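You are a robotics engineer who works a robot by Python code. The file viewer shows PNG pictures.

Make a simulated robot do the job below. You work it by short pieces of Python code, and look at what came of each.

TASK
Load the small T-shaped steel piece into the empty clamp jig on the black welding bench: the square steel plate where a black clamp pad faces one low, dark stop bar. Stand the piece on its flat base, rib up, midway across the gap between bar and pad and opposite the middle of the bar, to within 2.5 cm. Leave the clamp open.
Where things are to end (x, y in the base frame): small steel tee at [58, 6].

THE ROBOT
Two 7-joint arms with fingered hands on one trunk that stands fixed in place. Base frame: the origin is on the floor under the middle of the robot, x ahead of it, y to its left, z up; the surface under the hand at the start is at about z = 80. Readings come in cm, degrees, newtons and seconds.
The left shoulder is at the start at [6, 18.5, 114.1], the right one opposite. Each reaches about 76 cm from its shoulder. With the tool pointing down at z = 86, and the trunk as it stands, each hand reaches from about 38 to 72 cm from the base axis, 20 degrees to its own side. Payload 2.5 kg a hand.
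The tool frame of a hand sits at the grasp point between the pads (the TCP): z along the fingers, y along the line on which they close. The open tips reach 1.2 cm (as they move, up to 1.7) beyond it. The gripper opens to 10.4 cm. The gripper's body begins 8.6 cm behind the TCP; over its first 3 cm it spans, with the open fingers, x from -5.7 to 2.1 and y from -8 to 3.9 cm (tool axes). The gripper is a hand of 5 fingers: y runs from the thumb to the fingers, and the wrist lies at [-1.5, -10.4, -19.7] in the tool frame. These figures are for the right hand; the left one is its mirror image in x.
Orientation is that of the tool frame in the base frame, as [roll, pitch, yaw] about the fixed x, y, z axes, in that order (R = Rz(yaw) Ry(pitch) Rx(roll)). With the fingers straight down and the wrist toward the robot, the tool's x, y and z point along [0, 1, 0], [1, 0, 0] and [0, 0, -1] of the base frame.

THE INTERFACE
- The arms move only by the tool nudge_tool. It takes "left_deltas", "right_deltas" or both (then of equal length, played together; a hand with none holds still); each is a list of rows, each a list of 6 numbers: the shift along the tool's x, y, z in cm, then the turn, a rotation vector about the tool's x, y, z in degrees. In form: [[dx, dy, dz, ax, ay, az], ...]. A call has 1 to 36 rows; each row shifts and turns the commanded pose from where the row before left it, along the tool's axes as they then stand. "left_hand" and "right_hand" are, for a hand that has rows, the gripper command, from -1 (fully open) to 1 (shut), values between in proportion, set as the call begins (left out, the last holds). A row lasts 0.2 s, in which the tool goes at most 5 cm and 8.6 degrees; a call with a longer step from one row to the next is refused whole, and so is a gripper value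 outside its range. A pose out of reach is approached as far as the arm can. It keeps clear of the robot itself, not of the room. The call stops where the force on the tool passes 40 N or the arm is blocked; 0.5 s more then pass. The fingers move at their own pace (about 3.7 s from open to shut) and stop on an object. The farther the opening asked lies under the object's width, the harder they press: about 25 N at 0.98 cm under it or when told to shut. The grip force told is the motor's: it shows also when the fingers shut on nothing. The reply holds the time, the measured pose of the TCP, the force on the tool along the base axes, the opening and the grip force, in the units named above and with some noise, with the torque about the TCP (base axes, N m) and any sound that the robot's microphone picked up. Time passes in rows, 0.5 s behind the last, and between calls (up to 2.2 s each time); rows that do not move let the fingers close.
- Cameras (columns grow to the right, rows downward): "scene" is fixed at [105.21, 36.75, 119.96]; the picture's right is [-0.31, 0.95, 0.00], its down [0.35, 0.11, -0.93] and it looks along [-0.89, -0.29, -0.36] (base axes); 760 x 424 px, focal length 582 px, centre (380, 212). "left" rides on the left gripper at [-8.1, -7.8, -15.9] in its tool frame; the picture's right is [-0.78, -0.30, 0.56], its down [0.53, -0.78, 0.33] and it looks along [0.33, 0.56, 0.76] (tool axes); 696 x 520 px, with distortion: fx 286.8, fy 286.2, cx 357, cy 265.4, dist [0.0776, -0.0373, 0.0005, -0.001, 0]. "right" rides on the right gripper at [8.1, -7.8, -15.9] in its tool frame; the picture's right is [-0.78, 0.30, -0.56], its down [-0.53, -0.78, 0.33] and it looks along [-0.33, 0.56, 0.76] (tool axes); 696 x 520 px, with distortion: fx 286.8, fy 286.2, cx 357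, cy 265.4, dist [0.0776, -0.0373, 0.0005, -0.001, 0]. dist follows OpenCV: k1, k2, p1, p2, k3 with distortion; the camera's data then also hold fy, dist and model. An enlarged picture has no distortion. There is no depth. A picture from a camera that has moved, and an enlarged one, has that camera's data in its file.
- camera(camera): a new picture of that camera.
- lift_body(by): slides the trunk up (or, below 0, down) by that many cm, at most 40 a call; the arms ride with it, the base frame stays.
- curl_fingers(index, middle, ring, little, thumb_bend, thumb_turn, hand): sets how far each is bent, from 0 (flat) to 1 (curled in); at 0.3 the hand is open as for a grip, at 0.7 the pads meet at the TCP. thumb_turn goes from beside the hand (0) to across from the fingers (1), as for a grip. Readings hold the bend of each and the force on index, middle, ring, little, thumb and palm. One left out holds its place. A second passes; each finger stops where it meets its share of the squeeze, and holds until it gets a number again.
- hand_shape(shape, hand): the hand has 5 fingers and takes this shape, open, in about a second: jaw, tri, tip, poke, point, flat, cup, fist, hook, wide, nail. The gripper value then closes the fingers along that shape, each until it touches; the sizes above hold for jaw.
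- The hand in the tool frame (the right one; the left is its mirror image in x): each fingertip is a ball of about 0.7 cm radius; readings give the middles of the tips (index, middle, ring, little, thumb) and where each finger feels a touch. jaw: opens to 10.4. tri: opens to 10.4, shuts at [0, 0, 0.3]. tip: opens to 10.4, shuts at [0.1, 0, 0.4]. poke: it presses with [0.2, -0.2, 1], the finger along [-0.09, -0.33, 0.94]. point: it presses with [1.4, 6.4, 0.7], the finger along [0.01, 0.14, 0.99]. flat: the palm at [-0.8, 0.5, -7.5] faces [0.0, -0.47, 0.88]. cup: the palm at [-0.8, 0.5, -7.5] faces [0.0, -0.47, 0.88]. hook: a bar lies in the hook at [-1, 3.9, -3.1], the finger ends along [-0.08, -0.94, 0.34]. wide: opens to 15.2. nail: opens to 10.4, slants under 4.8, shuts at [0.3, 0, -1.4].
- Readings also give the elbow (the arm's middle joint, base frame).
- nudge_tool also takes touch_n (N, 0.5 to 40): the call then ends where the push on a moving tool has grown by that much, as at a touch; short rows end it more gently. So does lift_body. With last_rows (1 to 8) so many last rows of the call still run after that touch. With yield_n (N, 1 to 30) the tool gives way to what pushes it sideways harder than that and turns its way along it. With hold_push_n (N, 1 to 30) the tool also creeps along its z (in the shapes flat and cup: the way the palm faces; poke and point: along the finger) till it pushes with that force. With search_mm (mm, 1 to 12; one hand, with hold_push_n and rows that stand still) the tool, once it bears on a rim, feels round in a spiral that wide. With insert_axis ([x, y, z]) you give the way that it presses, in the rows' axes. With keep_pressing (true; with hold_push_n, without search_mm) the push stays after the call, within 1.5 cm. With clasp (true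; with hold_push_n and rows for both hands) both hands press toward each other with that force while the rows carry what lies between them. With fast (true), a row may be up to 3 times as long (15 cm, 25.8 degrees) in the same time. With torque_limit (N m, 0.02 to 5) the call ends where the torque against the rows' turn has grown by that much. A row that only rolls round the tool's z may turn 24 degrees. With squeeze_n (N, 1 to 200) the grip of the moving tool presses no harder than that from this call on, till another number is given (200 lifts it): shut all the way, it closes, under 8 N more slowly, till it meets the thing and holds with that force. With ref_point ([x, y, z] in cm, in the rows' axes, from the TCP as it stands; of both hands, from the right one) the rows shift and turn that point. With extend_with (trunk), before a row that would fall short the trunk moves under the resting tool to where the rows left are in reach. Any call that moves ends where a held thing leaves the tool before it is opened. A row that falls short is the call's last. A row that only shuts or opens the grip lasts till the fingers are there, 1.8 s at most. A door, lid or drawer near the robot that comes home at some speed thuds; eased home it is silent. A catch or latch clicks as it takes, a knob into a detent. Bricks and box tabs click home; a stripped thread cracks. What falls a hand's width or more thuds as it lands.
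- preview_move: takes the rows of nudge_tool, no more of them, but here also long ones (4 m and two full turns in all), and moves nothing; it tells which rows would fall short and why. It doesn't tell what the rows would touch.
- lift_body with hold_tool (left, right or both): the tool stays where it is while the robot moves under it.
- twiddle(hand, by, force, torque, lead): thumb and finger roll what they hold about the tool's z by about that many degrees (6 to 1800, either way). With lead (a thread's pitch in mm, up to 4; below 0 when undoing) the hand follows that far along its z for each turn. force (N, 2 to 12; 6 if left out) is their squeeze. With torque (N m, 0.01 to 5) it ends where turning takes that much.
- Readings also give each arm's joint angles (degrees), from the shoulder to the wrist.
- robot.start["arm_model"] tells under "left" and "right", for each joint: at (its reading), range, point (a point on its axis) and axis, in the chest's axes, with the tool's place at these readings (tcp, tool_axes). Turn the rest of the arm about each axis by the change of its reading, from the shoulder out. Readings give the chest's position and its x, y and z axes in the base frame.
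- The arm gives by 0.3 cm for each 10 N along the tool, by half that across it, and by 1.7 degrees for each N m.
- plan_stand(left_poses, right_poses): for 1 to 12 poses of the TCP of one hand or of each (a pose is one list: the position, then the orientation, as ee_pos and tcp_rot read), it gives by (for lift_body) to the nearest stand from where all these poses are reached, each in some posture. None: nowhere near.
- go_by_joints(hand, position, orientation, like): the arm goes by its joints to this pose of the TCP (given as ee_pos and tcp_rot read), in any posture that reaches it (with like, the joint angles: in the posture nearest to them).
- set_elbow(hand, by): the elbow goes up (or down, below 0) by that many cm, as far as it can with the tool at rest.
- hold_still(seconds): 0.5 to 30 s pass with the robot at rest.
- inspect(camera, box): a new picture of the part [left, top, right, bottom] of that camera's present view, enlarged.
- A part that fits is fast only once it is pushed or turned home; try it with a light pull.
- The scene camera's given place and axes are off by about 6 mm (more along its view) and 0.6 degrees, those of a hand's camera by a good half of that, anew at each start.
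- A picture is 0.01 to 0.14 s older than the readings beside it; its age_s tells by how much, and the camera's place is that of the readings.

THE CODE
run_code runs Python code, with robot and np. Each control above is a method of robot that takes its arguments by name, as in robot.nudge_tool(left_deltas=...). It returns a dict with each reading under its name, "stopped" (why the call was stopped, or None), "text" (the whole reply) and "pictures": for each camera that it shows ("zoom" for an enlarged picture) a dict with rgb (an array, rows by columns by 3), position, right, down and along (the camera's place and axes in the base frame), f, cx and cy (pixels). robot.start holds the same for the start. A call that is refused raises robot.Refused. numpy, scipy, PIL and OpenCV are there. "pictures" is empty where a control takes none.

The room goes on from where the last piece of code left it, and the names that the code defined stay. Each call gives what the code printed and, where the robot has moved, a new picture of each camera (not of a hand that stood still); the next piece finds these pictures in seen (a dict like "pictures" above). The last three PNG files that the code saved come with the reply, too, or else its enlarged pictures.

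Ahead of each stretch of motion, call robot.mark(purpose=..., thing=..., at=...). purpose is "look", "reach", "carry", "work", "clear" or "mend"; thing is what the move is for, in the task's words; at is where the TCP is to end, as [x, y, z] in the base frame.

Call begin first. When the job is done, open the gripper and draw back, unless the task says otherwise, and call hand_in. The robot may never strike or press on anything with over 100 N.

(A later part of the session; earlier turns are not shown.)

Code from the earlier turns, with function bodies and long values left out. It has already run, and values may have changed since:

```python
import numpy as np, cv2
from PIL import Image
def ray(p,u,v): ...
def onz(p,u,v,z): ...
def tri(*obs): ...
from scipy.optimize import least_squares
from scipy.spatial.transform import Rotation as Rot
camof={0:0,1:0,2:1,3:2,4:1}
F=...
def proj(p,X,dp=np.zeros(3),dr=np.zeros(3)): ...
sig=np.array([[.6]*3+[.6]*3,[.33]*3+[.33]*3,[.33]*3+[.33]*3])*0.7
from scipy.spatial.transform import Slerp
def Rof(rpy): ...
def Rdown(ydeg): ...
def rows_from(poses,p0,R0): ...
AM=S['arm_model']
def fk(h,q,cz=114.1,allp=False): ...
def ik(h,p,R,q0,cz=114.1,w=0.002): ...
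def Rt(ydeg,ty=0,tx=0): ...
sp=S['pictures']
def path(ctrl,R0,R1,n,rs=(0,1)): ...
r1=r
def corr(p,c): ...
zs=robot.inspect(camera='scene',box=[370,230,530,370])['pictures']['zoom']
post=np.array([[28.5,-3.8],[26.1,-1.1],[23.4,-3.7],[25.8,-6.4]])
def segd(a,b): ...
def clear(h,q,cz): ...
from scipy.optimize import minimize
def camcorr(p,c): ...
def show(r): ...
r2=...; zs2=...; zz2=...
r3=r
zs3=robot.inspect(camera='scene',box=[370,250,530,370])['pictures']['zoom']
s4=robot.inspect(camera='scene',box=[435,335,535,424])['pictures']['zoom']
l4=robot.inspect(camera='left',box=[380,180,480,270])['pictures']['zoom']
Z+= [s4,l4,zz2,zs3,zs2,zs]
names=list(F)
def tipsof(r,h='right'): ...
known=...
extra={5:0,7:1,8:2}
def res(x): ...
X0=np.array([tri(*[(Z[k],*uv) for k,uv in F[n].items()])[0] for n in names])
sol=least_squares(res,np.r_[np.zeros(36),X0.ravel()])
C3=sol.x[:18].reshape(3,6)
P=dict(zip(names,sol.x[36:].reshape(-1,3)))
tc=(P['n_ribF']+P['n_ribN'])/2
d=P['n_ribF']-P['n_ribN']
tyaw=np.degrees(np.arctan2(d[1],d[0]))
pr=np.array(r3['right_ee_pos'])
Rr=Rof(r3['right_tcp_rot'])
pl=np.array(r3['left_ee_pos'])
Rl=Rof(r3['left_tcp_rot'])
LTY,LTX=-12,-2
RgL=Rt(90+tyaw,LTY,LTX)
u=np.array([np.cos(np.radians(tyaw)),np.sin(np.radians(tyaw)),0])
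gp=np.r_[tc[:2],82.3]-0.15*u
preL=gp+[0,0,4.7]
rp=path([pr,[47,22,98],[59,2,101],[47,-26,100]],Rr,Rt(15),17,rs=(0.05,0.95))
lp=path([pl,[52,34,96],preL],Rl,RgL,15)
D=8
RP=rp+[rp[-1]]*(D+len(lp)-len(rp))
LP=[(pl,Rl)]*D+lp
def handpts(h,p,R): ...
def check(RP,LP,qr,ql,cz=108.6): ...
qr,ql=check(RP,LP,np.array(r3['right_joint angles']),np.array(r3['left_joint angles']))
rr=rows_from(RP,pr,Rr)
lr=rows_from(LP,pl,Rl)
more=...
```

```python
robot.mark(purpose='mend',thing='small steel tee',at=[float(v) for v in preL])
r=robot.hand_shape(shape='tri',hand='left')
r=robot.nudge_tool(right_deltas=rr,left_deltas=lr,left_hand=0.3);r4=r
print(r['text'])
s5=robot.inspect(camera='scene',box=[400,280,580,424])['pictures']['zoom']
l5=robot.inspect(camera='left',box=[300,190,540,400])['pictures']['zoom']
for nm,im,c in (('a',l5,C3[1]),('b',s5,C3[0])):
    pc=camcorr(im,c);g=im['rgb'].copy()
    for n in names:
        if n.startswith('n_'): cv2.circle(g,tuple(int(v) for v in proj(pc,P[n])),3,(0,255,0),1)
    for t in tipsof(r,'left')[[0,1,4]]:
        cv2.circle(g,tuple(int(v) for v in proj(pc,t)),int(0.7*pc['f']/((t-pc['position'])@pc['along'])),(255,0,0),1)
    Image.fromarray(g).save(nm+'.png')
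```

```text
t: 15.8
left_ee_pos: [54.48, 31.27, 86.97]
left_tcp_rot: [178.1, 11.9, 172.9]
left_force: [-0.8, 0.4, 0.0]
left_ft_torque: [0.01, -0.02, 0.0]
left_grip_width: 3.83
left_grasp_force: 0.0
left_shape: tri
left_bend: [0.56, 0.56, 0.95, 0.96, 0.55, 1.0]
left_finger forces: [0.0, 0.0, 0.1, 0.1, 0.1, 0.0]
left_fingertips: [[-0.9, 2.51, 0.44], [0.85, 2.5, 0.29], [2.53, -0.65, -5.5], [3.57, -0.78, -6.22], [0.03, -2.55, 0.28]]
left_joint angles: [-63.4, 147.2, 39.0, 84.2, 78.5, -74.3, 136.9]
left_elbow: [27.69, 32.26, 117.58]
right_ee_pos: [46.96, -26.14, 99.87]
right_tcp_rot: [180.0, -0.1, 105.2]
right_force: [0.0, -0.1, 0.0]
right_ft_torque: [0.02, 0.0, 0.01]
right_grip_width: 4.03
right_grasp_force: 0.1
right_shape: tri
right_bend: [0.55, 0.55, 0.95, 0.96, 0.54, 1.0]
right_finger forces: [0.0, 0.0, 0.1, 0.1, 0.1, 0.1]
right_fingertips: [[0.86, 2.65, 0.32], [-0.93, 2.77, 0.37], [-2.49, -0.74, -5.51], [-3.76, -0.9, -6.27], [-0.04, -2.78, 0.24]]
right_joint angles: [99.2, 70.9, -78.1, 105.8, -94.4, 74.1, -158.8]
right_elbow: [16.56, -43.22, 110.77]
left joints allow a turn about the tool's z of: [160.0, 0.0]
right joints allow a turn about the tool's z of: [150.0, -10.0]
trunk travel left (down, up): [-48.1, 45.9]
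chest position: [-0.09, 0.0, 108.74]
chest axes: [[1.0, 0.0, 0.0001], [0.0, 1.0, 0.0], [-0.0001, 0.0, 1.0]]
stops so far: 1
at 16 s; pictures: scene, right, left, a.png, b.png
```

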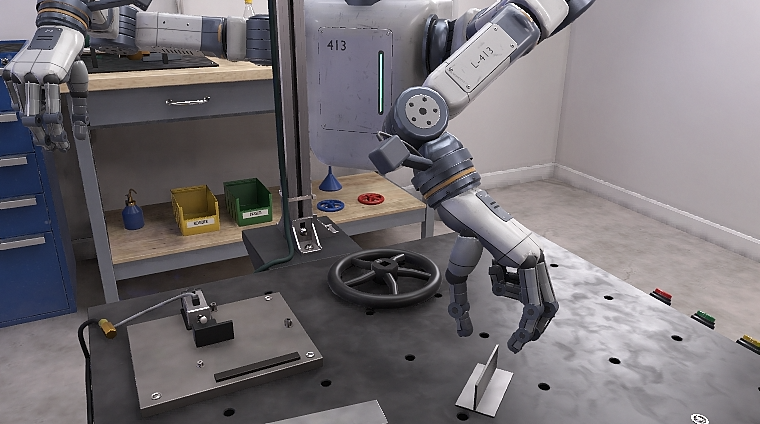

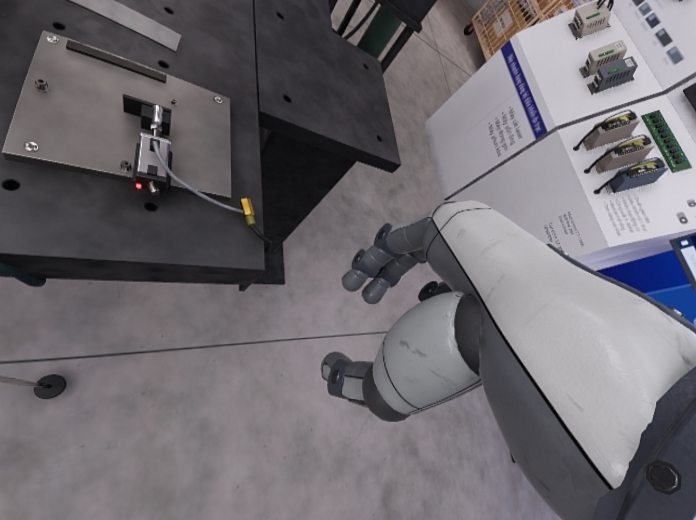

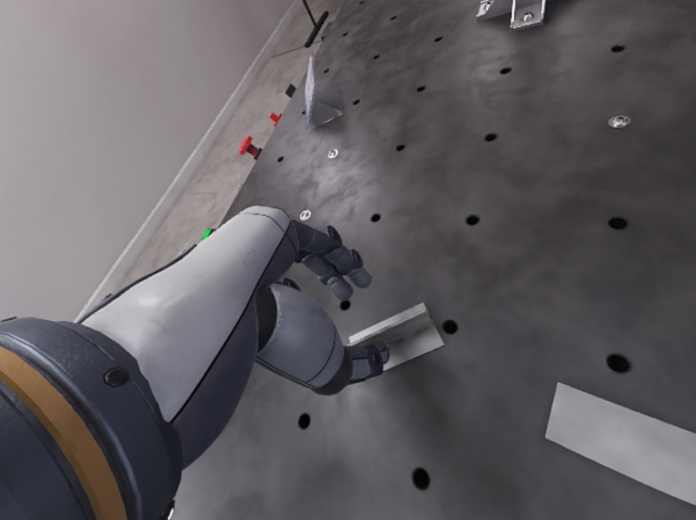

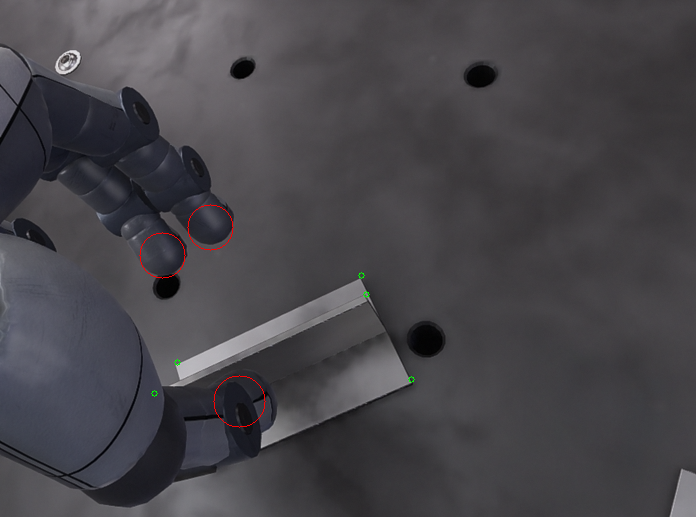

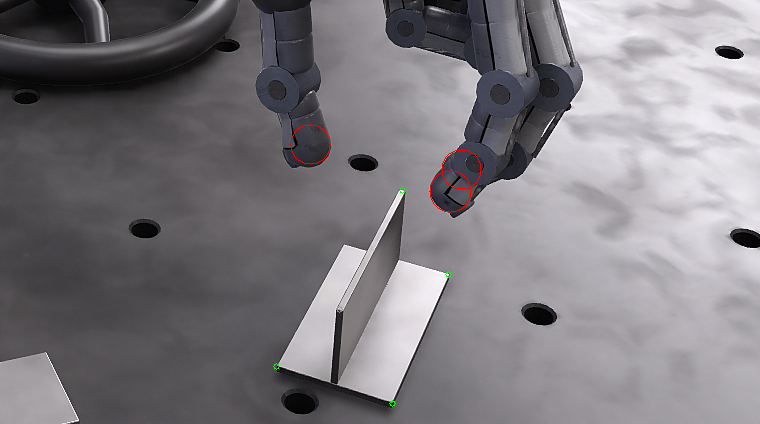

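```python
print(robot.preview_move(left_deltas=rows_from(more,preL,RgL))['text'])
print()
print(robot.preview_move(left_deltas=rows_from(more[:1],preL,RgL))['text'])
ql=np.array(r4['left_joint angles'])
for q0 in ([60,33,-45,85,15,-113,100],[75,35,-70,85,35,-113,115],[90,37,-100,85,60,-105,125],[110,35,-130,85,75,-85,135]):
    q,e=ik('left',preL,RgL,np.array(q0,float),108.6);print(q.round(0),round(e,2),fk('left',q,108.6,True)[2][3])
    print(np.array([fk('left',ql+(q-ql)*s,108.6)[0] for s in np.linspace(0,1,11)]).T.round(1))
```

```text
left hand would fall short: row 1, 3, 4, 5 (row 1: joint 1, 2 at its end (1 is at the shoulder); short by 2.5 cm and 0.0 degrees; another posture of the arm reaches the last pose; with extend_with the robot looks for a place from which the rows are in reach)
left fingertips at the last pose, as now bent (base frame): [[57.5, 13.2, 96.9], [56.2, 14.5, 96.6], [51.9, 14.0, 101.9], [50.9, 14.8, 102.3], [53.3, 10.2, 96.6]]

left hand would fall short: row 1 (row 1: joint 1, 2 at its end (1 is at the shoulder); short by 2.5 cm and 0.0 degrees; another posture of the arm reaches the last pose; with extend_with the robot looks for a place from which the rows are in reach)
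left fingertips at the last pose, as now bent (base frame): [[55.9, 33.7, 82.2], [54.2, 33.9, 81.9], [51.0, 30.9, 87.1], [49.8, 30.9, 87.6], [54.4, 28.7, 81.9]]
[  57.   35.  -43.   84.   15. -113.  103.] 0.0 [26.08 32.8  97.39]
[[54.6 52.5 47.  40.4 35.  32.3 33.1 36.9 42.6 49.  54.6]
 [31.3 44.1 54.2 61.  64.2 64.  60.8 55.3 48.2 40.  31.2]
 [86.8 93.9 97.8 97.8 94.4 89.1 83.7 79.9 78.9 81.3 87. ]]
[  72.   43.  -68.   84.   35. -107.  116.] 0.0 [ 26.3   35.4  102.65]
[[54.6 52.1 46.1 39.1 33.7 31.5 32.8 37.  43.  49.2 54.6]
 [31.3 44.5 54.7 61.2 63.8 62.9 59.  53.1 46.1 38.6 31.2]
 [86.8 94.1 97.9 97.4 93.4 87.7 82.2 78.8 78.4 81.2 87. ]]
[ 92.  44. -99.  84.  54. -96. 127.] 0.0 [ 26.72  35.93 108.9 ]
[[54.6 51.6 44.6 37.  31.8 30.5 33.  38.  44.  49.7 54.6]
 [31.3 45.4 55.9 62.  63.5 61.1 55.7 48.8 41.8 35.7 31.2]
 [86.8 94.4 97.8 96.2 90.8 84.1 78.6 76.  76.6 80.4 87. ]]
[ 111.   38. -130.   84.   71.  -81.  135.] 0.0 [ 27.31  33.72 115.47]
[[54.6 50.8 42.6 34.6 30.3 30.8 34.7 40.1 45.4 50.3 54.6]
 [31.3 46.7 57.4 62.5 61.8 56.5 48.6 40.5 34.1 30.9 31.2]
 [86.8 94.3 96.5 92.8 85.5 77.9 73.  71.9 74.  79.  87. ]]
at 16 s; pictures: scene
```

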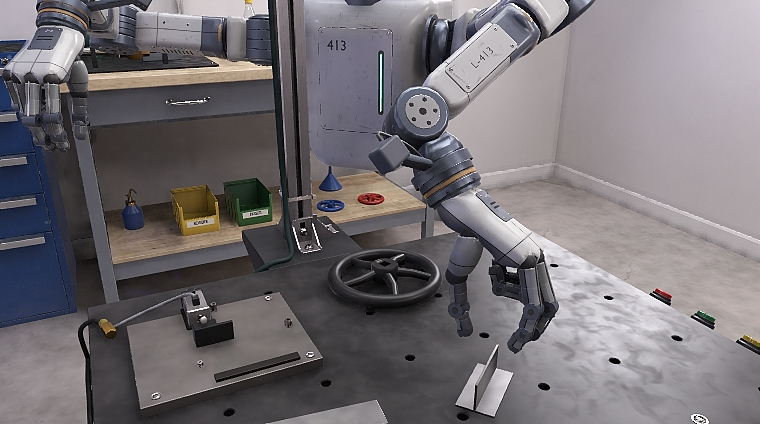

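```python
mL=AM['left'];axs=np.array(mL['axis']);axs/=np.linalg.norm(axs,axis=1)[:,None];ptsL=np.array(mL['point']);atL=np.array(mL['at'])
def fkb(Q,cz):
    n=len(Q);R=np.tile(np.eye(3),(n,1,1));t=np.zeros((n,3));pts=[]
    for j in range(7):
        pts.append(R@ptsL[j]+t+[0,0,cz])
        Ri=Rot.from_rotvec(np.radians(Q[:,j]-atL[j])[:,None]*axs[j]).as_matrix()
        t=np.einsum('nij,nj->ni',R,ptsL[j]-Ri@ptsL[j])+t;R=R@Ri
    return R@np.array(mL['tcp'])+t+[0,0,cz],R@np.array(mL['tool_axes']).T,np.array(pts)
upT=RgL.inv().apply([0,0,1]);CZ=114.1;ss=np.linspace(0,1,15)
prePl=np.array([58,6,89.]);RpL=Rt(45.2,LTY,LTX)
def evalq(qm,q0):
    p,R,pts=fkb(q0+(qm-q0)*ss[:,None],CZ)
    tilt=np.degrees(np.arccos(np.clip((R@upT)[:,2],-1,1)))
    d=p[-1]-p[0];tt=np.clip((p-p[0])@d/(d@d+1e-9),0,1);dev=np.linalg.norm(p-p[0]-tt[:,None]*d,axis=1).max()
    L=np.linalg.norm(np.diff(p,axis=0),axis=1).sum()+np.linalg.norm(p[-1]-prePl)
    RR=Rot.from_matrix(R);A=np.degrees((RR[:-1].inv()*RR[1:]).magnitude().sum()+(RR[-1].inv()*RpL).magnitude())
    return p,R,tilt,dev,L,A,pts
def cost(qm,q0):
    p,R,tilt,dev,L,A,pts=evalq(qm,q0)
    return L+0.12*A+0.03*np.mean(tilt**2)+3*max(0,dev-15)**2+3*np.sum(np.maximum(0,90.5-p[:,2])**2)
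sols=[]
for q1min,q2max in ((45,68),(30,75),(-60,88)):
    s=minimize(cost,[max(q1min,0),q2max,-20,120,60,-95,90],args=(ql,),bounds=[(q1min,140),(0,q2max),(-140,140),(10,138),(-155,155),(-108,108),(-165,165)],method='L-BFGS-B')
    p,R,tilt,dev,L,A,pts=evalq(s.x,ql);sols.append(s.x)
    print(s.x.round(0),'dev',round(dev,1),'L',round(L),'A',round(A));print(p.T.round(0));print(tilt.round(0));print('yaw',np.degrees(np.arctan2(R[:,1,1],R[:,0,1])).round(0));print('elbow',pts[3,-1],'wrist',pts[5,-1])
```

```text
[  45.   68.    1.  138.   66. -108.   74.] dev 15.2 L 78 A 85
[[ 55.  53.  51.  49.  47.  44.  42.  41.  40.  39.  39.  39.  39.  39.
   39.]
 [ 31.  35.  38.  41.  42.  43.  44.  43.  42.  40.  38.  35.  33.  30.
   27.]
 [ 92.  96.  99. 102. 104. 105. 105. 105. 106. 106. 106. 107. 108. 109.
  111.]]
[ 0.  2.  3.  3.  2.  1.  1.  3.  4.  5.  6.  6.  7.  8. 12.]
yaw [83. 84. 84. 84. 84. 82. 80. 77. 72. 67. 60. 53. 46. 38. 30.]
elbow [ 14.54  43.55 108.39] wrist [ 22.82  27.04 126.8 ]
[ 30.  75.  -3. 138.  59. -97.  87.] dev 15.0 L 71 A 65
[[ 55.  53.  52.  49.  47.  45.  44.  42.  41.  40.  40.  40.  40.  40.
   40.]
 [ 31.  35.  38.  41.  42.  43.  44.  43.  43.  41.  39.  37.  34.  31.
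   28.]
 [ 92.  95.  98. 100. 101. 102. 102. 102. 102. 102. 102. 102. 102. 103.
  105.]]
[ 0.  2.  3.  4.  4.  3.  2.  1.  2.  3.  4.  6.  7.  8. 10.]
yaw [83. 84. 84. 84. 84. 83. 81. 78. 75. 71. 66. 60. 53. 46. 39.]
elbow [ 11.28  44.56 108.96] wrist [ 25.8   26.97 121.61]
[-56.  88.  47. 126.  41. -53.  95.] dev 3.3 L 42 A 70
[[55. 54. 53. 52. 52. 51. 50. 50. 49. 48. 48. 47. 46. 46. 45.]
 [31. 32. 33. 33. 34. 34. 34. 34. 34. 34. 34. 33. 33. 33. 32.]
 [92. 92. 92. 91. 91. 91. 91. 91. 91. 91. 92. 92. 93. 93. 94.]]
[ 0.  1.  3.  4.  4.  5.  6.  6.  6.  7.  7.  8. 10. 11. 13.]
yaw [83. 80. 77. 73. 70. 66. 63. 59. 56. 52. 49. 45. 42. 39. 36.]
elbow [  7.2   45.54 113.27] wrist [ 29.59  32.52 110.23]
at 16 s; pictures: none, as the robot has not moved
```

```python
camL=np.array([-8.1,-7.8,-15.9])
def legs(qm,qe,q0):
    out=[]
    for a,b in ((q0,qm),(qm,qe)):
        p,R,pts=fkb(a+(b-a)*ss[:,None],CZ)
        tilt=np.degrees(np.arccos(np.clip((R@upT)[:,2],-1,1)))
        d=p[-1]-p[0];tt=np.clip((p-p[0])@d/(d@d+1e-9),0,1);dev=np.linalg.norm(p-p[0]-tt[:,None]*d,axis=1).max()
        RR=Rot.from_matrix(R);A=np.degrees((RR[:-1].inv()*RR[1:]).magnitude().sum())
        H=np.r_[pts[3],pts[4],pts[5],p+R@camL];pc=np.linalg.norm(H[:,None,:2]-post[None],axis=2).min()
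        out.append(dict(p=p,R=R,tilt=tilt,dev=dev,L=np.linalg.norm(np.diff(p,axis=0),axis=1).sum(),A=A,pts=pts,pc=pc))
    return out
def cost2(qm,qe,q0):
    return sum(l['L']+0.12*l['A']+0.02*np.mean(l['tilt']**2)+3*max(0,l['dev']-14)**2+3*np.sum(np.maximum(0,89.5-l['p'][:,2])**2)+max(0,14-l['pc'])**2 for l in legs(qm,qe,q0))
prePl=np.array([58,6,89.5]);best=[]
for g in ([65,12,-55,75,15,-104,92],[75,15,-78,75,35,-94,105],[90,15,-105,75,55,-80,115]):
    qe,e=ik('left',prePl,RpL,np.array(g,float),CZ)
    s=minimize(cost2,[0,90,0,130,55,-85,90],args=(qe,ql),bounds=[(-62,140),(0,140),(-140,140),(10,138),(-155,155),(-108,108),(-165,165)],method='L-BFGS-B')
    print('qe',qe.round(0),e.round(2),'qm',s.x.round(0),round(s.fun,1));best.append((s.x,qe))
    for l in legs(s.x,qe,ql):
        print(' dev %.1f L %.0f A %.0f post %.1f'%(l['dev'],l['L'],l['A'],l['pc']));print(l['p'][::2].T.round(0));print(' tilt',l['tilt'][::2].round(0),'yaw',np.degrees(np.arctan2(l['R'][::2,1,1],l['R'][::2,0,1])).round(0),'wrist',l['pts'][5,-1],'elbow',l['pts'][3,-1])
```

```text
qe [ 61.  10. -58.  77.  14. -99.  94.] 0.0 qm [ 30.  85. -10. 138.  59. -87.  85.] 88.0
 dev 14.0 L 37 A 55 post 22.8
[[ 55.  52.  48.  44.  42.  40.  40.  40.]
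 [ 31.  38.  42.  44.  43.  40.  35.  29.]
 [ 92.  98. 101. 102. 102. 102. 102. 103.]]
 tilt [0. 4. 6. 5. 4. 2. 1. 7.] yaw [83. 82. 80. 77. 70. 61. 49. 34.] wrist [ 26.05  27.15 120.47] elbow [  9.06  45.37 112.75]
 dev 7.4 L 37 A 39 post 18.7
[[ 40.  44.  48.  51.  54.  56.  57.  58.]
 [ 29.  29.  28.  26.  22.  17.  11.   6.]
 [103. 101.  98.  95.  92.  90.  89.  90.]]
 tilt [ 7.  9. 12. 14. 14. 11.  7.  0.] yaw [34. 41. 45. 47. 48. 48. 47. 46.] wrist [ 46.27   1.97 108.12] elbow [ 30.    21.39 101.91]
qe [ 74.  15. -79.  77.  33. -93. 107.] 0.0 qm [ 28.  76.  -2. 138.  55. -95.  79.] 89.2
 dev 14.0 L 37 A 56 post 22.7
[[ 55.  52.  48.  44.  41.  40.  40.  41.]
 [ 31.  38.  42.  44.  43.  40.  35.  29.]
 [ 92.  98. 101. 102. 102. 102. 103. 105.]]
 tilt [0. 4. 5. 5. 4. 2. 3. 9.] yaw [83. 82. 81. 77. 70. 60. 48. 34.] wrist [ 25.73  27.1  121.45] elbow [ 10.87  44.68 109.18]
 dev 4.0 L 35 A 49 post 18.7
[[ 41.  44.  47.  50.  52.  54.  56.  58.]
 [ 29.  28.  25.  21.  17.  12.   9.   6.]
 [105. 102.  98.  95.  92.  90.  89.  90.]]
 tilt [ 9. 10. 14. 18. 18. 15.  9.  0.] yaw [34. 39. 42. 43. 44. 45. 45. 46.] wrist [ 46.27   1.97 108.12] elbow [ 31.69  23.58 107.2 ]
qe [  91.   15. -104.   77.   53.  -81.  120.] 0.0 qm [ 46.  86. -17. 138.  62. -95.  83.] 96.6
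 dev 14.0 L 40 A 55 post 23.0
[[ 55.  52.  47.  43.  40.  39.  39.  39.]
 [ 31.  38.  43.  45.  44.  41.  37.  31.]
 [ 92.  99. 104. 105. 105. 105. 106. 107.]]
 tilt [0. 5. 7. 6. 4. 2. 3. 9.] yaw [83. 83. 83. 80. 74. 65. 52. 38.] wrist [ 24.66  27.07 123.89] elbow [  9.07  45.4  113.81]
 dev 2.7 L 37 A 55 post 18.7
[[ 39.  43.  46.  49.  51.  53.  55.  58.]
 [ 31.  28.  24.  19.  14.  10.   7.   6.]
 [107. 104. 100.  97.  94.  91.  89.  90.]]
 tilt [ 9.  9. 16. 20. 21. 18. 11.  0.] yaw [38. 40. 41. 41. 42. 43. 45. 46.] wrist [ 46.27   1.97 108.12] elbow [ 32.63  23.39 114.09]
at 16 s; pictures: none, as the robot has not moved
```

```python
robot.mark(purpose='reach',thing='small steel tee',at=[54.5,31.25,82.25])
r=robot.lift_body(by=-4.7);r5=r
def showL(r): print('\n'.join(l for l in r['text'].split('\n') if not l.startswith('right_')))
s6=robot.inspect(camera='scene',box=[400,280,580,424])['pictures']['zoom']
g=lambda im:cv2.cvtColor(im['rgb'],cv2.COLOR_RGB2GRAY)[345:415,265:420].astype(float).ravel()
cc=np.corrcoef(g(s5),g(s6))[0,1];print(r['left_ee_pos'],r['stopped'],cc)
if cc>0.9 and not r['stopped']:
    r=robot.nudge_tool(left_deltas=[[0]*6],left_hand=1);r6=r;showL(r)
    s7=robot.inspect(camera='scene',box=[400,280,580,424])['pictures']['zoom']
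    l7=robot.inspect(camera='left',box=[300,190,540,400])['pictures']['zoom']
```

```text
[54.63, 31.19, 82.38] None 0.9750192237310702
t: 19.4
left_ee_pos: [54.64, 31.19, 82.34]
left_tcp_rot: [178.0, 11.9, 172.8]
left_force: [0.4, -0.6, 0.0]
left_mean force: [0.07, 0.18, 0.14]
left_ft_torque: [0.03, 0.0, 0.03]
left_grip_width: 0.0
left_grasp_force: 25.4
left_shape: tri
left_bend: [0.7, 0.71, 0.98, 0.99, 0.68, 1.0]
left_finger forces: [11.7, 10.7, 0.0, 0.1, 22.3, 0.0]
left_fingertips: [[-0.91, 0.29, 0.38], [0.83, 0.37, 0.28], [2.53, -0.7, -5.98], [3.7, -0.75, -6.64], [0.19, -0.8, 0.17]]
left_touch: [[-0.8, -0.11, 0.39], [1.0, -0.07, 0.34], -, -, [0.05, -0.31, 0.22]]
left_joint angles: [-63.9, 146.6, 40.1, 84.2, 77.7, -75.1, 136.7]
left_elbow: [27.69, 32.29, 112.87]
left joints allow a turn about the tool's z of: [160.0, 0.0]
trunk travel left (down, up): [-43.4, 50.6]
chest position: [0.07, -0.07, 104.12]
chest axes: [[1.0, 0.0, 0.0], [0.0, 1.0, 0.0], [0.0, 0.0, 1.0]]
stops so far: 1
at 19 s; pictures: scene, right, left, 049_zoom.png, 051_zoom.png, 052_zoom.png
```

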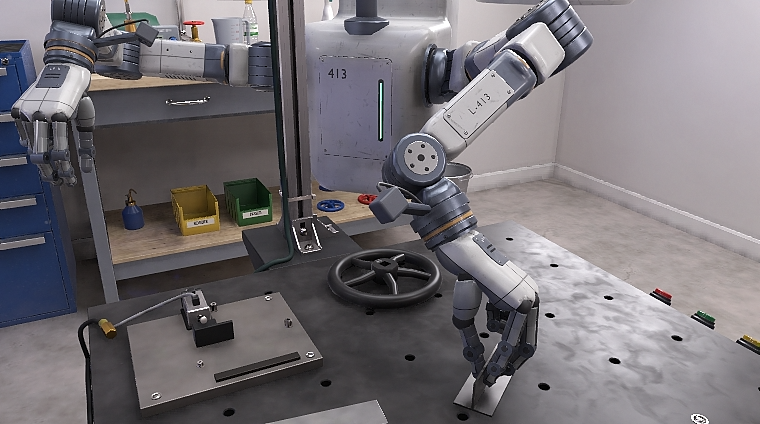

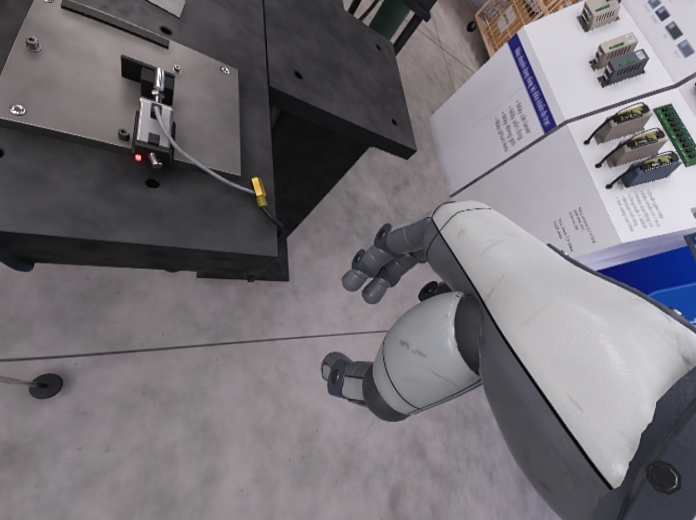

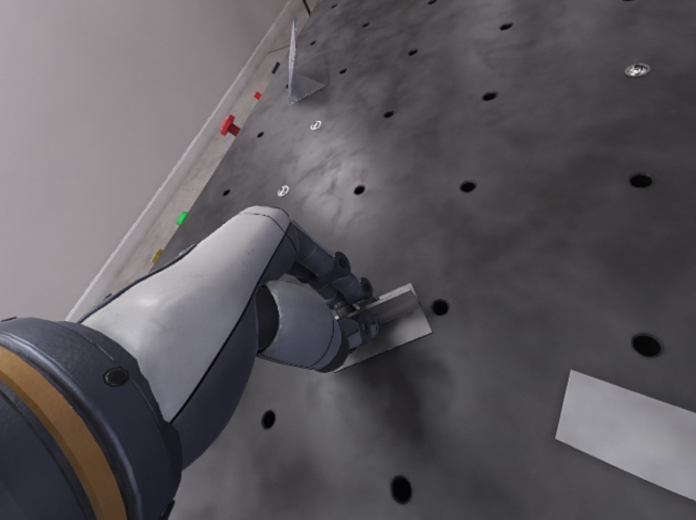

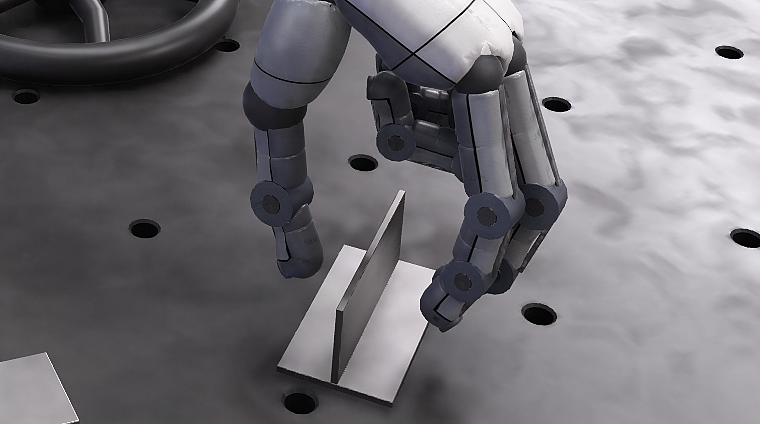

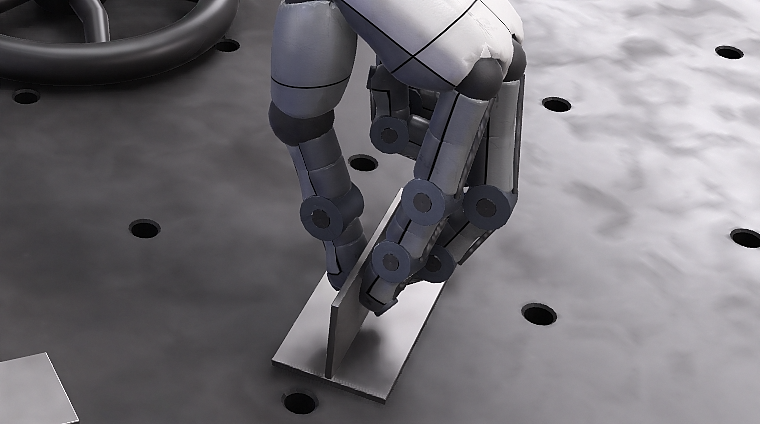

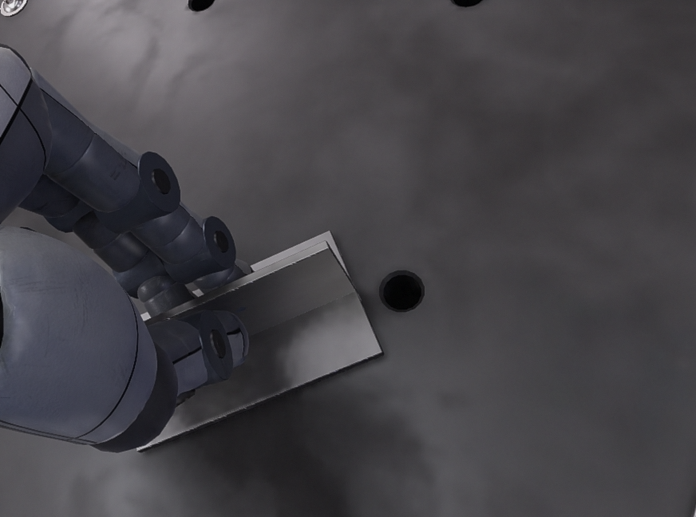

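```python
robot.mark(purpose='carry',thing='small steel tee',at=[58.0,6.2,83.6])
r=robot.lift_body(by=8);r7=r;showL(r)
l8=robot.inspect(camera='left',box=[300,190,540,400])['pictures']['zoom']
s8=robot.inspect(camera='scene',box=[410,220,590,364])['pictures']['zoom']
CZ=112.05;ql=np.array(r['left_joint angles']);prePl=np.array([58,6.2,91.])
qe,e=ik('left',prePl,RpL,np.array([75,15,-72,75,30,-98,100.]),CZ)
s=minimize(cost2,[28,76,0,130,55,-90,80],args=(qe,ql),bounds=[(-62,140),(0,82),(-140,140),(10,134),(-155,155),(-108,108),(-165,165)],method='L-BFGS-B');qm=s.x
print('qe',qe.round(0),e.round(2),'qm',qm.round(0))
for l in legs(qm,qe,ql):
    print(' dev %.1f L %.0f A %.0f post %.1f'%(l['dev'],l['L'],l['A'],l['pc']));print(l['p'][::2].T.round(0));print(' tilt',l['tilt'][::2].round(0),'wrist',l['pts'][5,-1],'elbow',l['pts'][3,-1])
```

```text
t: 21.0
left_ee_pos: [54.69, 31.31, 90.24]
left_tcp_rot: [178.0, 11.9, 172.8]
left_force: [0.4, 0.7, -1.2]
left_ft_torque: [-0.01, -0.02, 0.01]
left_grip_width: 0.0
left_grasp_force: 24.6
left_shape: tri
left_bend: [0.7, 0.71, 1.0, 1.0, 0.68, 1.0]
left_finger forces: [12.2, 11.7, 0.0, 0.0, 23.9, 0.0]
left_fingertips: [[-0.98, 0.25, 0.41], [0.83, 0.42, 0.32], [2.52, -0.54, -6.49], [3.71, -0.55, -7.09], [0.02, -0.83, 0.23]]
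left_touch: [[-1.07, -0.18, 0.37], [0.8, -0.06, 0.25], -, -, [-0.15, -0.5, 0.38]]
left_joint angles: [-63.7, 146.8, 39.7, 84.2, 78.0, -74.9, 136.6]
left_elbow: [27.82, 32.01, 120.86]
trunk travel left (down, up): [-51.4, 42.6]
chest position: [-0.01, 0.09, 111.89]
chest axes: [[1.0, 0.0, -0.0001], [0.0, 1.0, 0.0], [0.0001, 0.0, 1.0]]
stops so far: 1
qe [ 74.  15. -71.  79.  31. -99. 102.] 0.0 qm [ 22.  80.  -2. 134.  56. -83.  75.]
 dev 13.7 L 35 A 59 post 23.8
[[ 55.  52.  49.  45.  43.  42.  42.  42.]
 [ 31.  38.  42.  43.  43.  40.  35.  29.]
 [ 90.  95.  98.  99.  99.  99.  99. 101.]]
 tilt [0. 4. 5. 5. 3. 1. 2. 8.] wrist [ 27.46  28.55 117.9 ] elbow [  9.67  45.07 108.36]
 dev 6.0 L 33 A 49 post 18.7
[[ 42.  45.  48.  51.  53.  55.  56.  58.]
 [ 29.  29.  27.  23.  19.  14.  10.   6.]
 [101.  98.  95.  93.  91.  89.  90.  91.]]
 tilt [ 8. 10. 14. 17. 18. 15.  9.  0.] wrist [ 46.27   2.17 109.62] elbow [ 31.77  23.42 105.35]
at 21 s; pictures: scene, right, left, 055_zoom.png, 056_zoom.png
```

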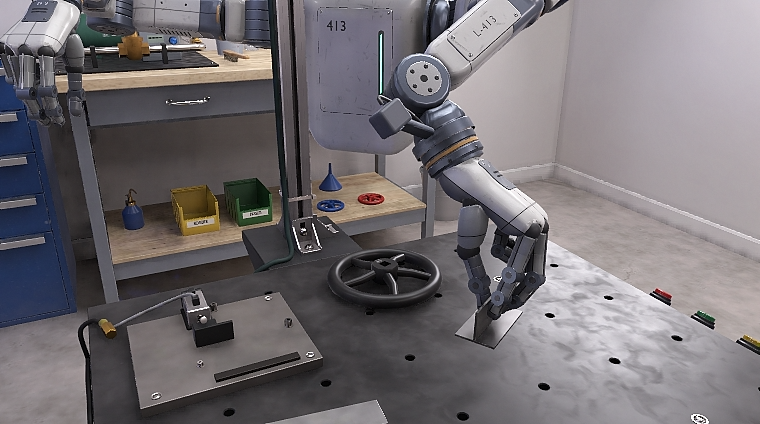

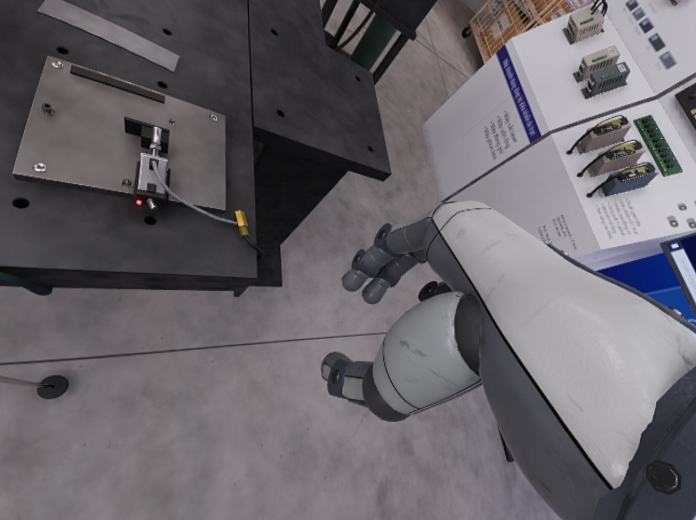

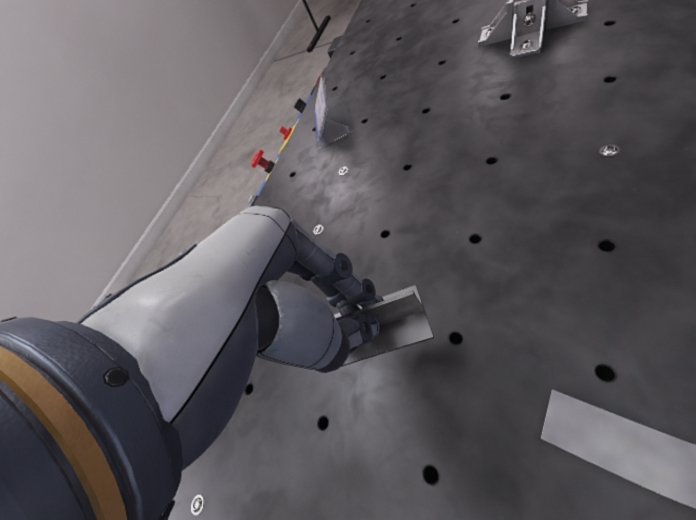

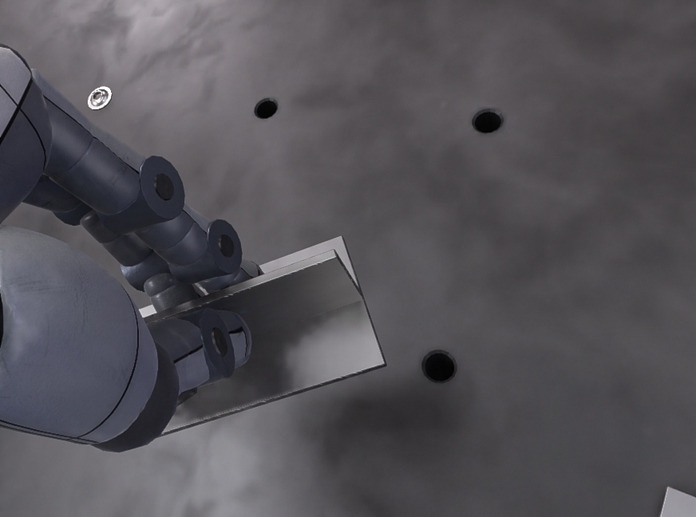

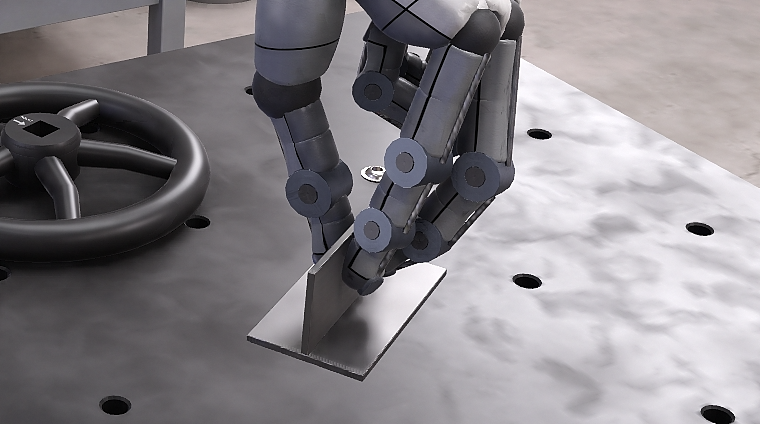

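```python
M={'bFR':[3.76,-2,.27],'bFL':[3.76,2,.27],'bNL':[-3.76,2,.27],'bNR':[-3.76,-2,.27],'ribF':[3.76,0,3.3],'ribN':[-3.76,0,3.3]}
def fit_tee(obs,p0,yaw0):
    def f(x):
        R=Rof(x[3:]);return np.concatenate([proj(pc,x[:3]+R.apply(M[n]))-uv for pc,d in obs for n,uv in d.items()])
    s=least_squares(f,np.r_[p0,0,0,yaw0]);return s.x,np.sqrt(np.mean(s.fun**2))
x7,e=fit_tee([(camcorr(s7,C3[0]),{'bFR':(272,360),'bFL':(386,399),'ribF':(335,305)}),(camcorr(l7,C3[1]),{'bFR':(382,353),'bFL':(329,231),'ribF':(327,244),'bNR':(138,450)})],[54.8,31,80],-7);print('on bench',x7,e)
o8=[(camcorr(s8,C3[0]),{'bFR':(247,336),'bFL':(363,376),'bNL':(447,269),'ribF':(312,272)}),(camcorr(l8,C3[1]),{'bFR':(385,365),'bFL':(342,237),'ribF':(335,254)})]
x8,e=fit_tee(o8,[54.8,31,88],-7);print('lifted',x8,e,fit_tee(o8[:1],[54.8,31,88],-7))
ph=np.array(r7['left_ee_pos']);Rh=Rof(r7['left_tcp_rot'])
Rin=Rh.inv()*Rof(x8[3:]);pin=Rh.inv().apply(x8[:3]-ph)
tb=(P['barNR']-P['barNL'])[:2];jy=np.degrees(np.arctan2(tb[1],tb[0]));tb/=np.linalg.norm(tb);nb=np.array([-tb[1],tb[0]])
bm=(P['barNR']+P['barNL'])[:2]/2;gap=(bm-(P['padL']+P['padR'])[:2]/2)@nb;goal=bm-nb*gap/2
print('jig',jy,gap,goal)
Rplace=Rof([0,0,jy])*Rin.inv();pplace=np.r_[goal,81.32]-Rplace.apply(pin)
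print(pplace,Rplace.as_euler('xyz',degrees=True))
prePl=np.r_[pplace[:2],91.]
qe,e=ik('left',prePl,Rplace,qe,CZ);print(qe,e,ik('left',pplace,Rplace,qe,CZ))
for l in legs(qm,qe,ql):
    print(' dev %.1f L %.0f A %.0f post %.1f'%(l['dev'],l['L'],l['A'],l['pc']));print(l['p'][::2].T.round(0))
print('left cam',prePl+Rplace.apply(camL),'right pts',handpts('right',np.array(r7['right_ee_pos']),Rof(r7['right_tcp_rot'])))
```

```text
on bench [54.56 31.02 80.02 -0.74  0.36 -9.01] 1.5534262570884436
lifted [ 54.71  31.06  87.92  -0.63   0.07 -14.18] 1.2689027681582896 (array([ 54.96,  31.12,  88.1 ,  -0.57,  -0.31, -13.68]), np.float64(0.41442593116313114))
jig -44.730591161309256 5.963031158613188 [58.16  5.61]
[58.25  5.82 83.64] [177.37  12.05 142.12]
[  74.71   10.01  -71.56   73.25   28.88 -102.22  107.06] 0.00020316531770776043 (array([ 67.66,   9.3 , -75.52,  69.05,  24.58, -94.14, 110.96]), np.float64(0.0001684873271727778))
 dev 13.7 L 35 A 59 post 23.8
[[ 55.  52.  49.  45.  43.  42.  42.  42.]
 [ 31.  38.  42.  43.  43.  40.  35.  29.]
 [ 90.  95.  98.  99.  99.  99.  99. 101.]]
 dev 6.7 L 35 A 56 post 18.9
[[ 42.  45.  48.  51.  53.  55.  57.  58.]
 [ 29.  29.  27.  23.  18.  14.   9.   6.]
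 [101.  98.  95.  92.  90.  89.  89.  91.]]
left cam [ 56.71  -3.78 107.87] right pts [[ 37.36 -20.24 119.05]
 [ 37.37 -30.19 122.84]
 [ 44.5  -28.23 113.14]
 [ 47.   -25.98 103.14]
 [ 51.83 -24.67 106.14]
 [ 42.18 -27.3  108.14]]
at 21 s; pictures: none, as the robot has not moved
```

```python
pm,Rm=fk('left',qm,CZ)
fl=lambda v:[float(a) for a in v]
robot.mark(purpose='carry',thing='small steel tee',at=fl(pplace))
r=robot.go_by_joints(hand='left',position=fl(pm),orientation=fl(Rm.as_euler('xyz',degrees=True)),like=fl(qm));showL(r)
if not r['stopped'] and r['left_finger forces'][4]>10 and np.abs(np.array(r['left_joint angles'])-qm).max()<20:
    r=robot.go_by_joints(hand='left',position=fl(prePl),orientation=fl(Rplace.as_euler('xyz',degrees=True)),like=fl(qe));showL(r);r9=r
    l9=robot.inspect(camera='left',box=[300,230,560,450])['pictures']['zoom']
    s9=robot.inspect(camera='scene',box=[130,240,370,400])['pictures']['zoom']
    g9=robot.inspect(camera='right',box=[20,0,260,200])['pictures']['zoom']
```

```text
Traceback (most recent call last):
  File "code25", line 5, in <module>
    r=robot.go_by_joints(hand='left',position=fl(pm),orientation=fl(Rm.as_euler('xyz',degrees=True)),like=fl(qm));showL(r)
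Refused: it found no way there; nothing moved
at 21 s; pictures: scene
```

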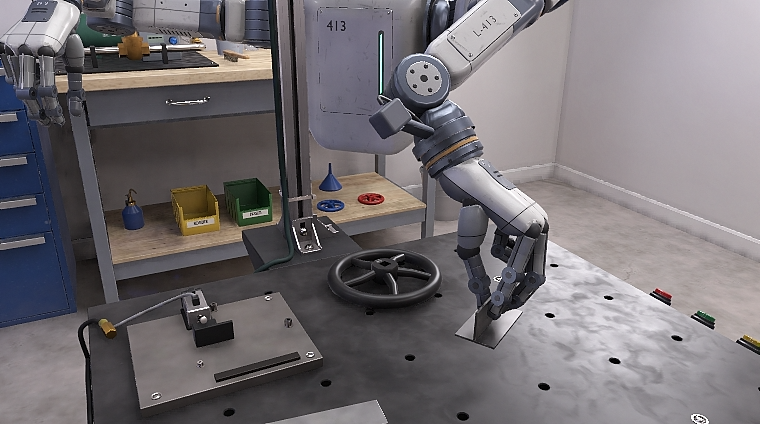

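```python
print(robot.plan_stand(left_poses=[fl(pm)+fl(Rm.as_euler('xyz',degrees=True))])['text'])
print('direct rows via mid:',robot.preview_move(left_deltas=rows_from([(pm,Rm),(prePl,Rplace)],ph,Rh))['text'].split('\n')[0])
cands=[]
for q4max,q2max in ((126,82),(120,82),(130,95)):
    s=minimize(cost2,[10,80,0,q4max,55,-90,70],args=(qe,ql),bounds=[(-62,140),(0,q2max),(-140,140),(10,q4max),(-155,155),(-100,100),(-165,165)],method='L-BFGS-B');cands.append(s.x)
    print('qm',s.x.round(0))
    for l in legs(s.x,qe,ql):
        print(' dev %.1f L %.0f A %.0f post %.1f'%(l['dev'],l['L'],l['A'],l['pc']));print(l['p'][::2].T.round(0));print(' tilt',l['tilt'][::2].round(0),'wrist',l['pts'][5,-1])
for p,R in [([39,36,102],Rt(0)),([42,36,98],Rt(20,-5)),([42,40,95],Rt(45,-12)),([42,32,92],Rt(45,-12)),([38,36,92],Rt(45,-12)),([36,44,92],Rt(70,-12))]:
    print(p,robot.preview_move(left_deltas=rows_from([(p,R),(prePl,Rplace)],ph,Rh))['text'].split('\n')[0])
```

```text
by: 0.0
direct rows via mid: left hand would fall short: row 2 (row 2: joint 1, 2 at its end (1 is at the shoulder); short by 10.5 cm and 9.0 degrees; another posture of the arm reaches the last pose; with extend_with the robot looks for a place from which the rows are in reach)
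qm [ 33.  81. -10. 126.  60. -83.  71.]
 dev 14.0 L 38 A 58 post 27.1
[[ 55.  52.  49.  45.  43.  42.  43.  44.]
 [ 31.  38.  43.  46.  46.  43.  38.  32.]
 [ 90.  96. 100. 102. 101. 101. 101. 103.]]
 tilt [0. 4. 5. 4. 2. 0. 2. 8.] wrist [ 29.41  30.99 119.81]
 dev 6.5 L 36 A 50 post 18.9
[[ 44.  47.  50.  52.  54.  56.  57.  58.]
 [ 32.  31.  28.  24.  19.  14.  10.   6.]
 [103.  99.  96.  93.  91.  89.  90.  91.]]
 tilt [ 8.  9. 14. 17. 17. 14.  8.  1.] wrist [ 46.97   0.23 109.49]
qm [ 35.  79. -11. 120.  61. -81.  64.]
 dev 14.0 L 39 A 60 post 29.2
[[ 55.  53.  49.  45.  43.  43.  44.  46.]
 [ 31.  39.  44.  47.  47.  44.  40.  33.]
 [ 90.  97. 101. 102. 102. 101. 101. 104.]]
 tilt [0. 4. 5. 4. 1. 1. 3. 8.] wrist [ 30.91  33.   120.28]
 dev 6.4 L 36 A 50 post 18.9
[[ 46.  48.  51.  53.  55.  56.  57.  58.]
 [ 33.  32.  29.  24.  19.  14.  10.   6.]
 [104. 100.  96.  93.  91.  89.  90.  91.]]
 tilt [ 8.  9. 14. 17. 17. 14.  8.  1.] wrist [ 46.97   0.23 109.49]
qm [ 31.  82.  -9. 130.  59. -85.  75.]
 dev 14.0 L 37 A 57 post 25.6
[[ 55.  52.  49.  45.  43.  42.  42.  43.]
 [ 31.  38.  43.  45.  45.  42.  37.  31.]
 [ 90.  96. 100. 101. 101. 101. 101. 103.]]
 tilt [0. 4. 5. 5. 3. 1. 2. 8.] wrist [ 28.34  29.67 119.43]
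 dev 6.5 L 36 A 50 post 18.9
[[ 43.  46.  49.  52.  54.  56.  57.  58.]
 [ 31.  30.  28.  24.  19.  14.  10.   6.]
 [103.  99.  96.  93.  91.  89.  89.  91.]]
 tilt [ 8. 10. 14. 17. 18. 15.  9.  1.] wrist [ 46.97   0.23 109.49]
[39, 36, 102] left hand would fall short: row 2 (row 2: joint 1, 2 at its end (1 is at the shoulder); short by 10.4 cm and 14.0 degrees; another posture of the arm reaches the last pose; with extend_with the robot looks for a place from which the rows are in reach)
[42, 36, 98] left hand would fall short: row 2 (row 2: joint 1, 2 at its end (1 is at the shoulder); short by 10.9 cm and 11.0 degrees; another posture of the arm reaches the last pose; with extend_with the robot looks for a place from which the rows are in reach)
[42, 40, 95] left hand would fall short: row 2 (row 2: joint 1, 2 at its end (1 is at the shoulder); short by 12.0 cm and 3.0 degrees; another posture of the arm reaches the last pose; with extend_with the robot looks for a place from which the rows are in reach)
[42, 32, 92] left hand would fall short: row 2 (row 2: joint 1, 2 at its end (1 is at the shoulder); short by 12.0 cm and 3.0 degrees; another posture of the arm reaches the last pose; with extend_with the robot looks for a place from which the rows are in reach)
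[38, 36, 92] left hand would fall short: row 2 (row 2: joint 1, 2 at its end (1 is at the shoulder); short by 12.2 cm and 3.0 degrees; another posture of the arm reaches the last pose; with extend_with the robot looks for a place from which the rows are in reach)
[36, 44, 92] left hand would fall short: row 2 (row 2: joint 1, 2 at its end (1 is at the shoulder); short by 13.8 cm and 5.0 degrees; another posture of the arm reaches the last pose; with extend_with the robot looks for a place from which the rows are in reach)
at 21 s; pictures: scene
```

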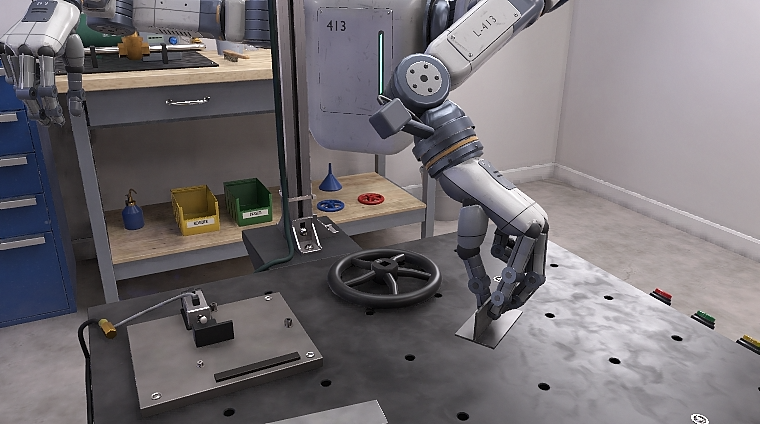

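```python
moved=False
for qm in (cands[1],cands[0]):
    pm,Rm=fk('left',qm,CZ)
    try:
        r=robot.go_by_joints(hand='left',position=fl(pm),orientation=fl(Rm.as_euler('xyz',degrees=True)),like=fl(qm));showL(r);moved=True;break
    except robot.Refused as ex: print('refused',qm.round(0),ex)
if moved and not r['stopped'] and r['left_finger forces'][4]>10 and np.abs(np.array(r['left_joint angles'])-qm).max()<20:
    r8=r
    r=robot.go_by_joints(hand='left',position=fl(prePl),orientation=fl(Rplace.as_euler('xyz',degrees=True)),like=fl(qe));showL(r);r9=r
    l9=robot.inspect(camera='left',box=[300,230,560,450])['pictures']['zoom']
    s9=robot.inspect(camera='scene',box=[130,240,370,400])['pictures']['zoom']
    g9=robot.inspect(camera='right',box=[20,0,260,200])['pictures']['zoom']
```

```text
refused [ 35.  79. -11. 120.  61. -81.  64.] it found no way there; nothing moved
refused [ 33.  81. -10. 126.  60. -83.  71.] it found no way there; nothing moved
at 21 s; pictures: scene
```

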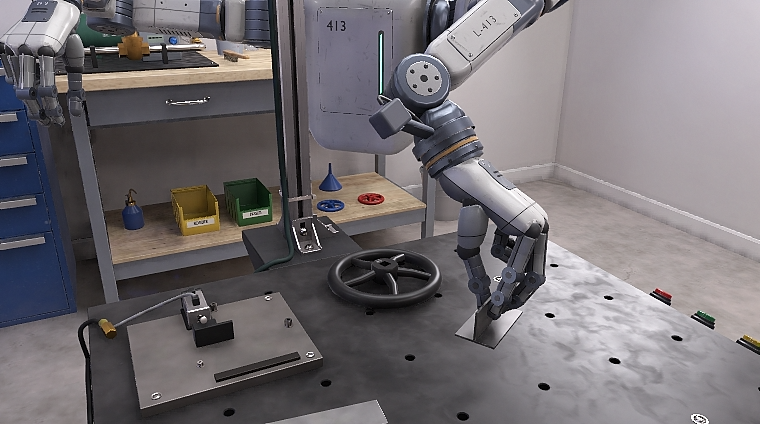

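```python
def jac(q,cz):
    Q=np.vstack([q,q+np.eye(7)*0.01]);p,R,_=fkb(Q,cz)
    w=Rot.from_matrix(R[1:]@R[0].T).as_rotvec()
    return p[0],R[0],np.r_[(p[1:]-p[0]).T/100,w.T]/np.radians(0.01)
loL,hiL=np.array(mL['range']).T
def track(q,p1,R1,cz,n=30):
    p0,R0,_=jac(q,cz);sl=Slerp([0,1],Rot.concatenate([Rot.from_matrix(R0),R1]));q=q.copy()
    for s in list(np.linspace(0,1,n+1)[1:])+[1,1]:
        p,R,J=jac(q,cz);e=np.r_[(p0+(np.array(p1)-p0)*s-p)/100,Rot.from_matrix(sl(s).as_matrix()@R.T).as_rotvec()]
        q=np.clip(q+np.degrees(J.T@np.linalg.solve(J@J.T+1e-5*np.eye(6),e)),loL,hiL)
    return q,np.linalg.norm(e)
qe2,_=ik('left',prePl,Rplace,np.array([62,8,-52,73,12,-108,92.]),CZ);print(qe2)
for p,R in [([46,30,94],Rt(50,-12)),([44,30,98],Rt(50,-12)),([42,30,102],Rt(45,-12)),([44,32,100],Rt(30,-12)),([42,26,100],Rt(35,-12)),([44,26,96],Rt(35,-20)),([40,36,102],Rt(0))]:
    qb,e=track(ql,p,R,CZ);print(p,qb.round(0),round(e,3))
    for qq in (qe,qe2):
        l=legs(qb,qq,ql)[1];print('   dev %.1f L %.0f minz %.1f tilt %.0f post %.1f'%(l['dev'],l['L'],l['p'][:,2].min(),l['tilt'].max(),l['pc']))
```

```text
[  63.89    4.38  -53.31   73.24    9.27 -106.34   94.81]
[46, 30, 94] [-39. 120.  31. 120.  63. -67. 116.] 0.0
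   dev 19.1 L 75 minz 77.6 tilt 25 post 18.9
   dev 20.8 L 79 minz 77.6 tilt 18 post 18.1
[44, 30, 98] [-30. 116.  32. 124.  68. -74. 110.] 0.0
   dev 17.8 L 68 minz 80.0 tilt 27 post 18.9
   dev 19.0 L 72 minz 79.8 tilt 20 post 18.1
[42, 30, 102] [-20. 109.  34. 126.  74. -80.  98.] 0.0
   dev 17.4 L 60 minz 82.6 tilt 30 post 18.9
   dev 19.3 L 65 minz 82.0 tilt 23 post 18.1
[44, 32, 100] [-21. 101.  30. 120.  73. -69.  74.] 0.0
   dev 16.3 L 57 minz 81.2 tilt 30 post 18.9
   dev 18.0 L 61 minz 80.5 tilt 23 post 18.1
[42, 26, 100] [-25. 112.  34. 130.  72. -72.  97.] 0.0
   dev 17.7 L 61 minz 82.3 tilt 29 post 18.9
   dev 19.8 L 66 minz 81.9 tilt 22 post 18.1
[44, 26, 96] [-30. 107.  29. 130.  60. -61. 103.] 0.0
   dev 16.2 L 60 minz 80.3 tilt 28 post 18.9
   dev 18.1 L 65 minz 80.2 tilt 20 post 18.1
[40, 36, 102] [ -5.  84.  31. 115.  81. -82.  22.] 0.0
   dev 12.2 L 49 minz 84.1 tilt 31 post 18.9
   dev 14.5 L 52 minz 82.8 tilt 25 post 18.1
at 21 s; pictures: none, as the robot has not moved
```

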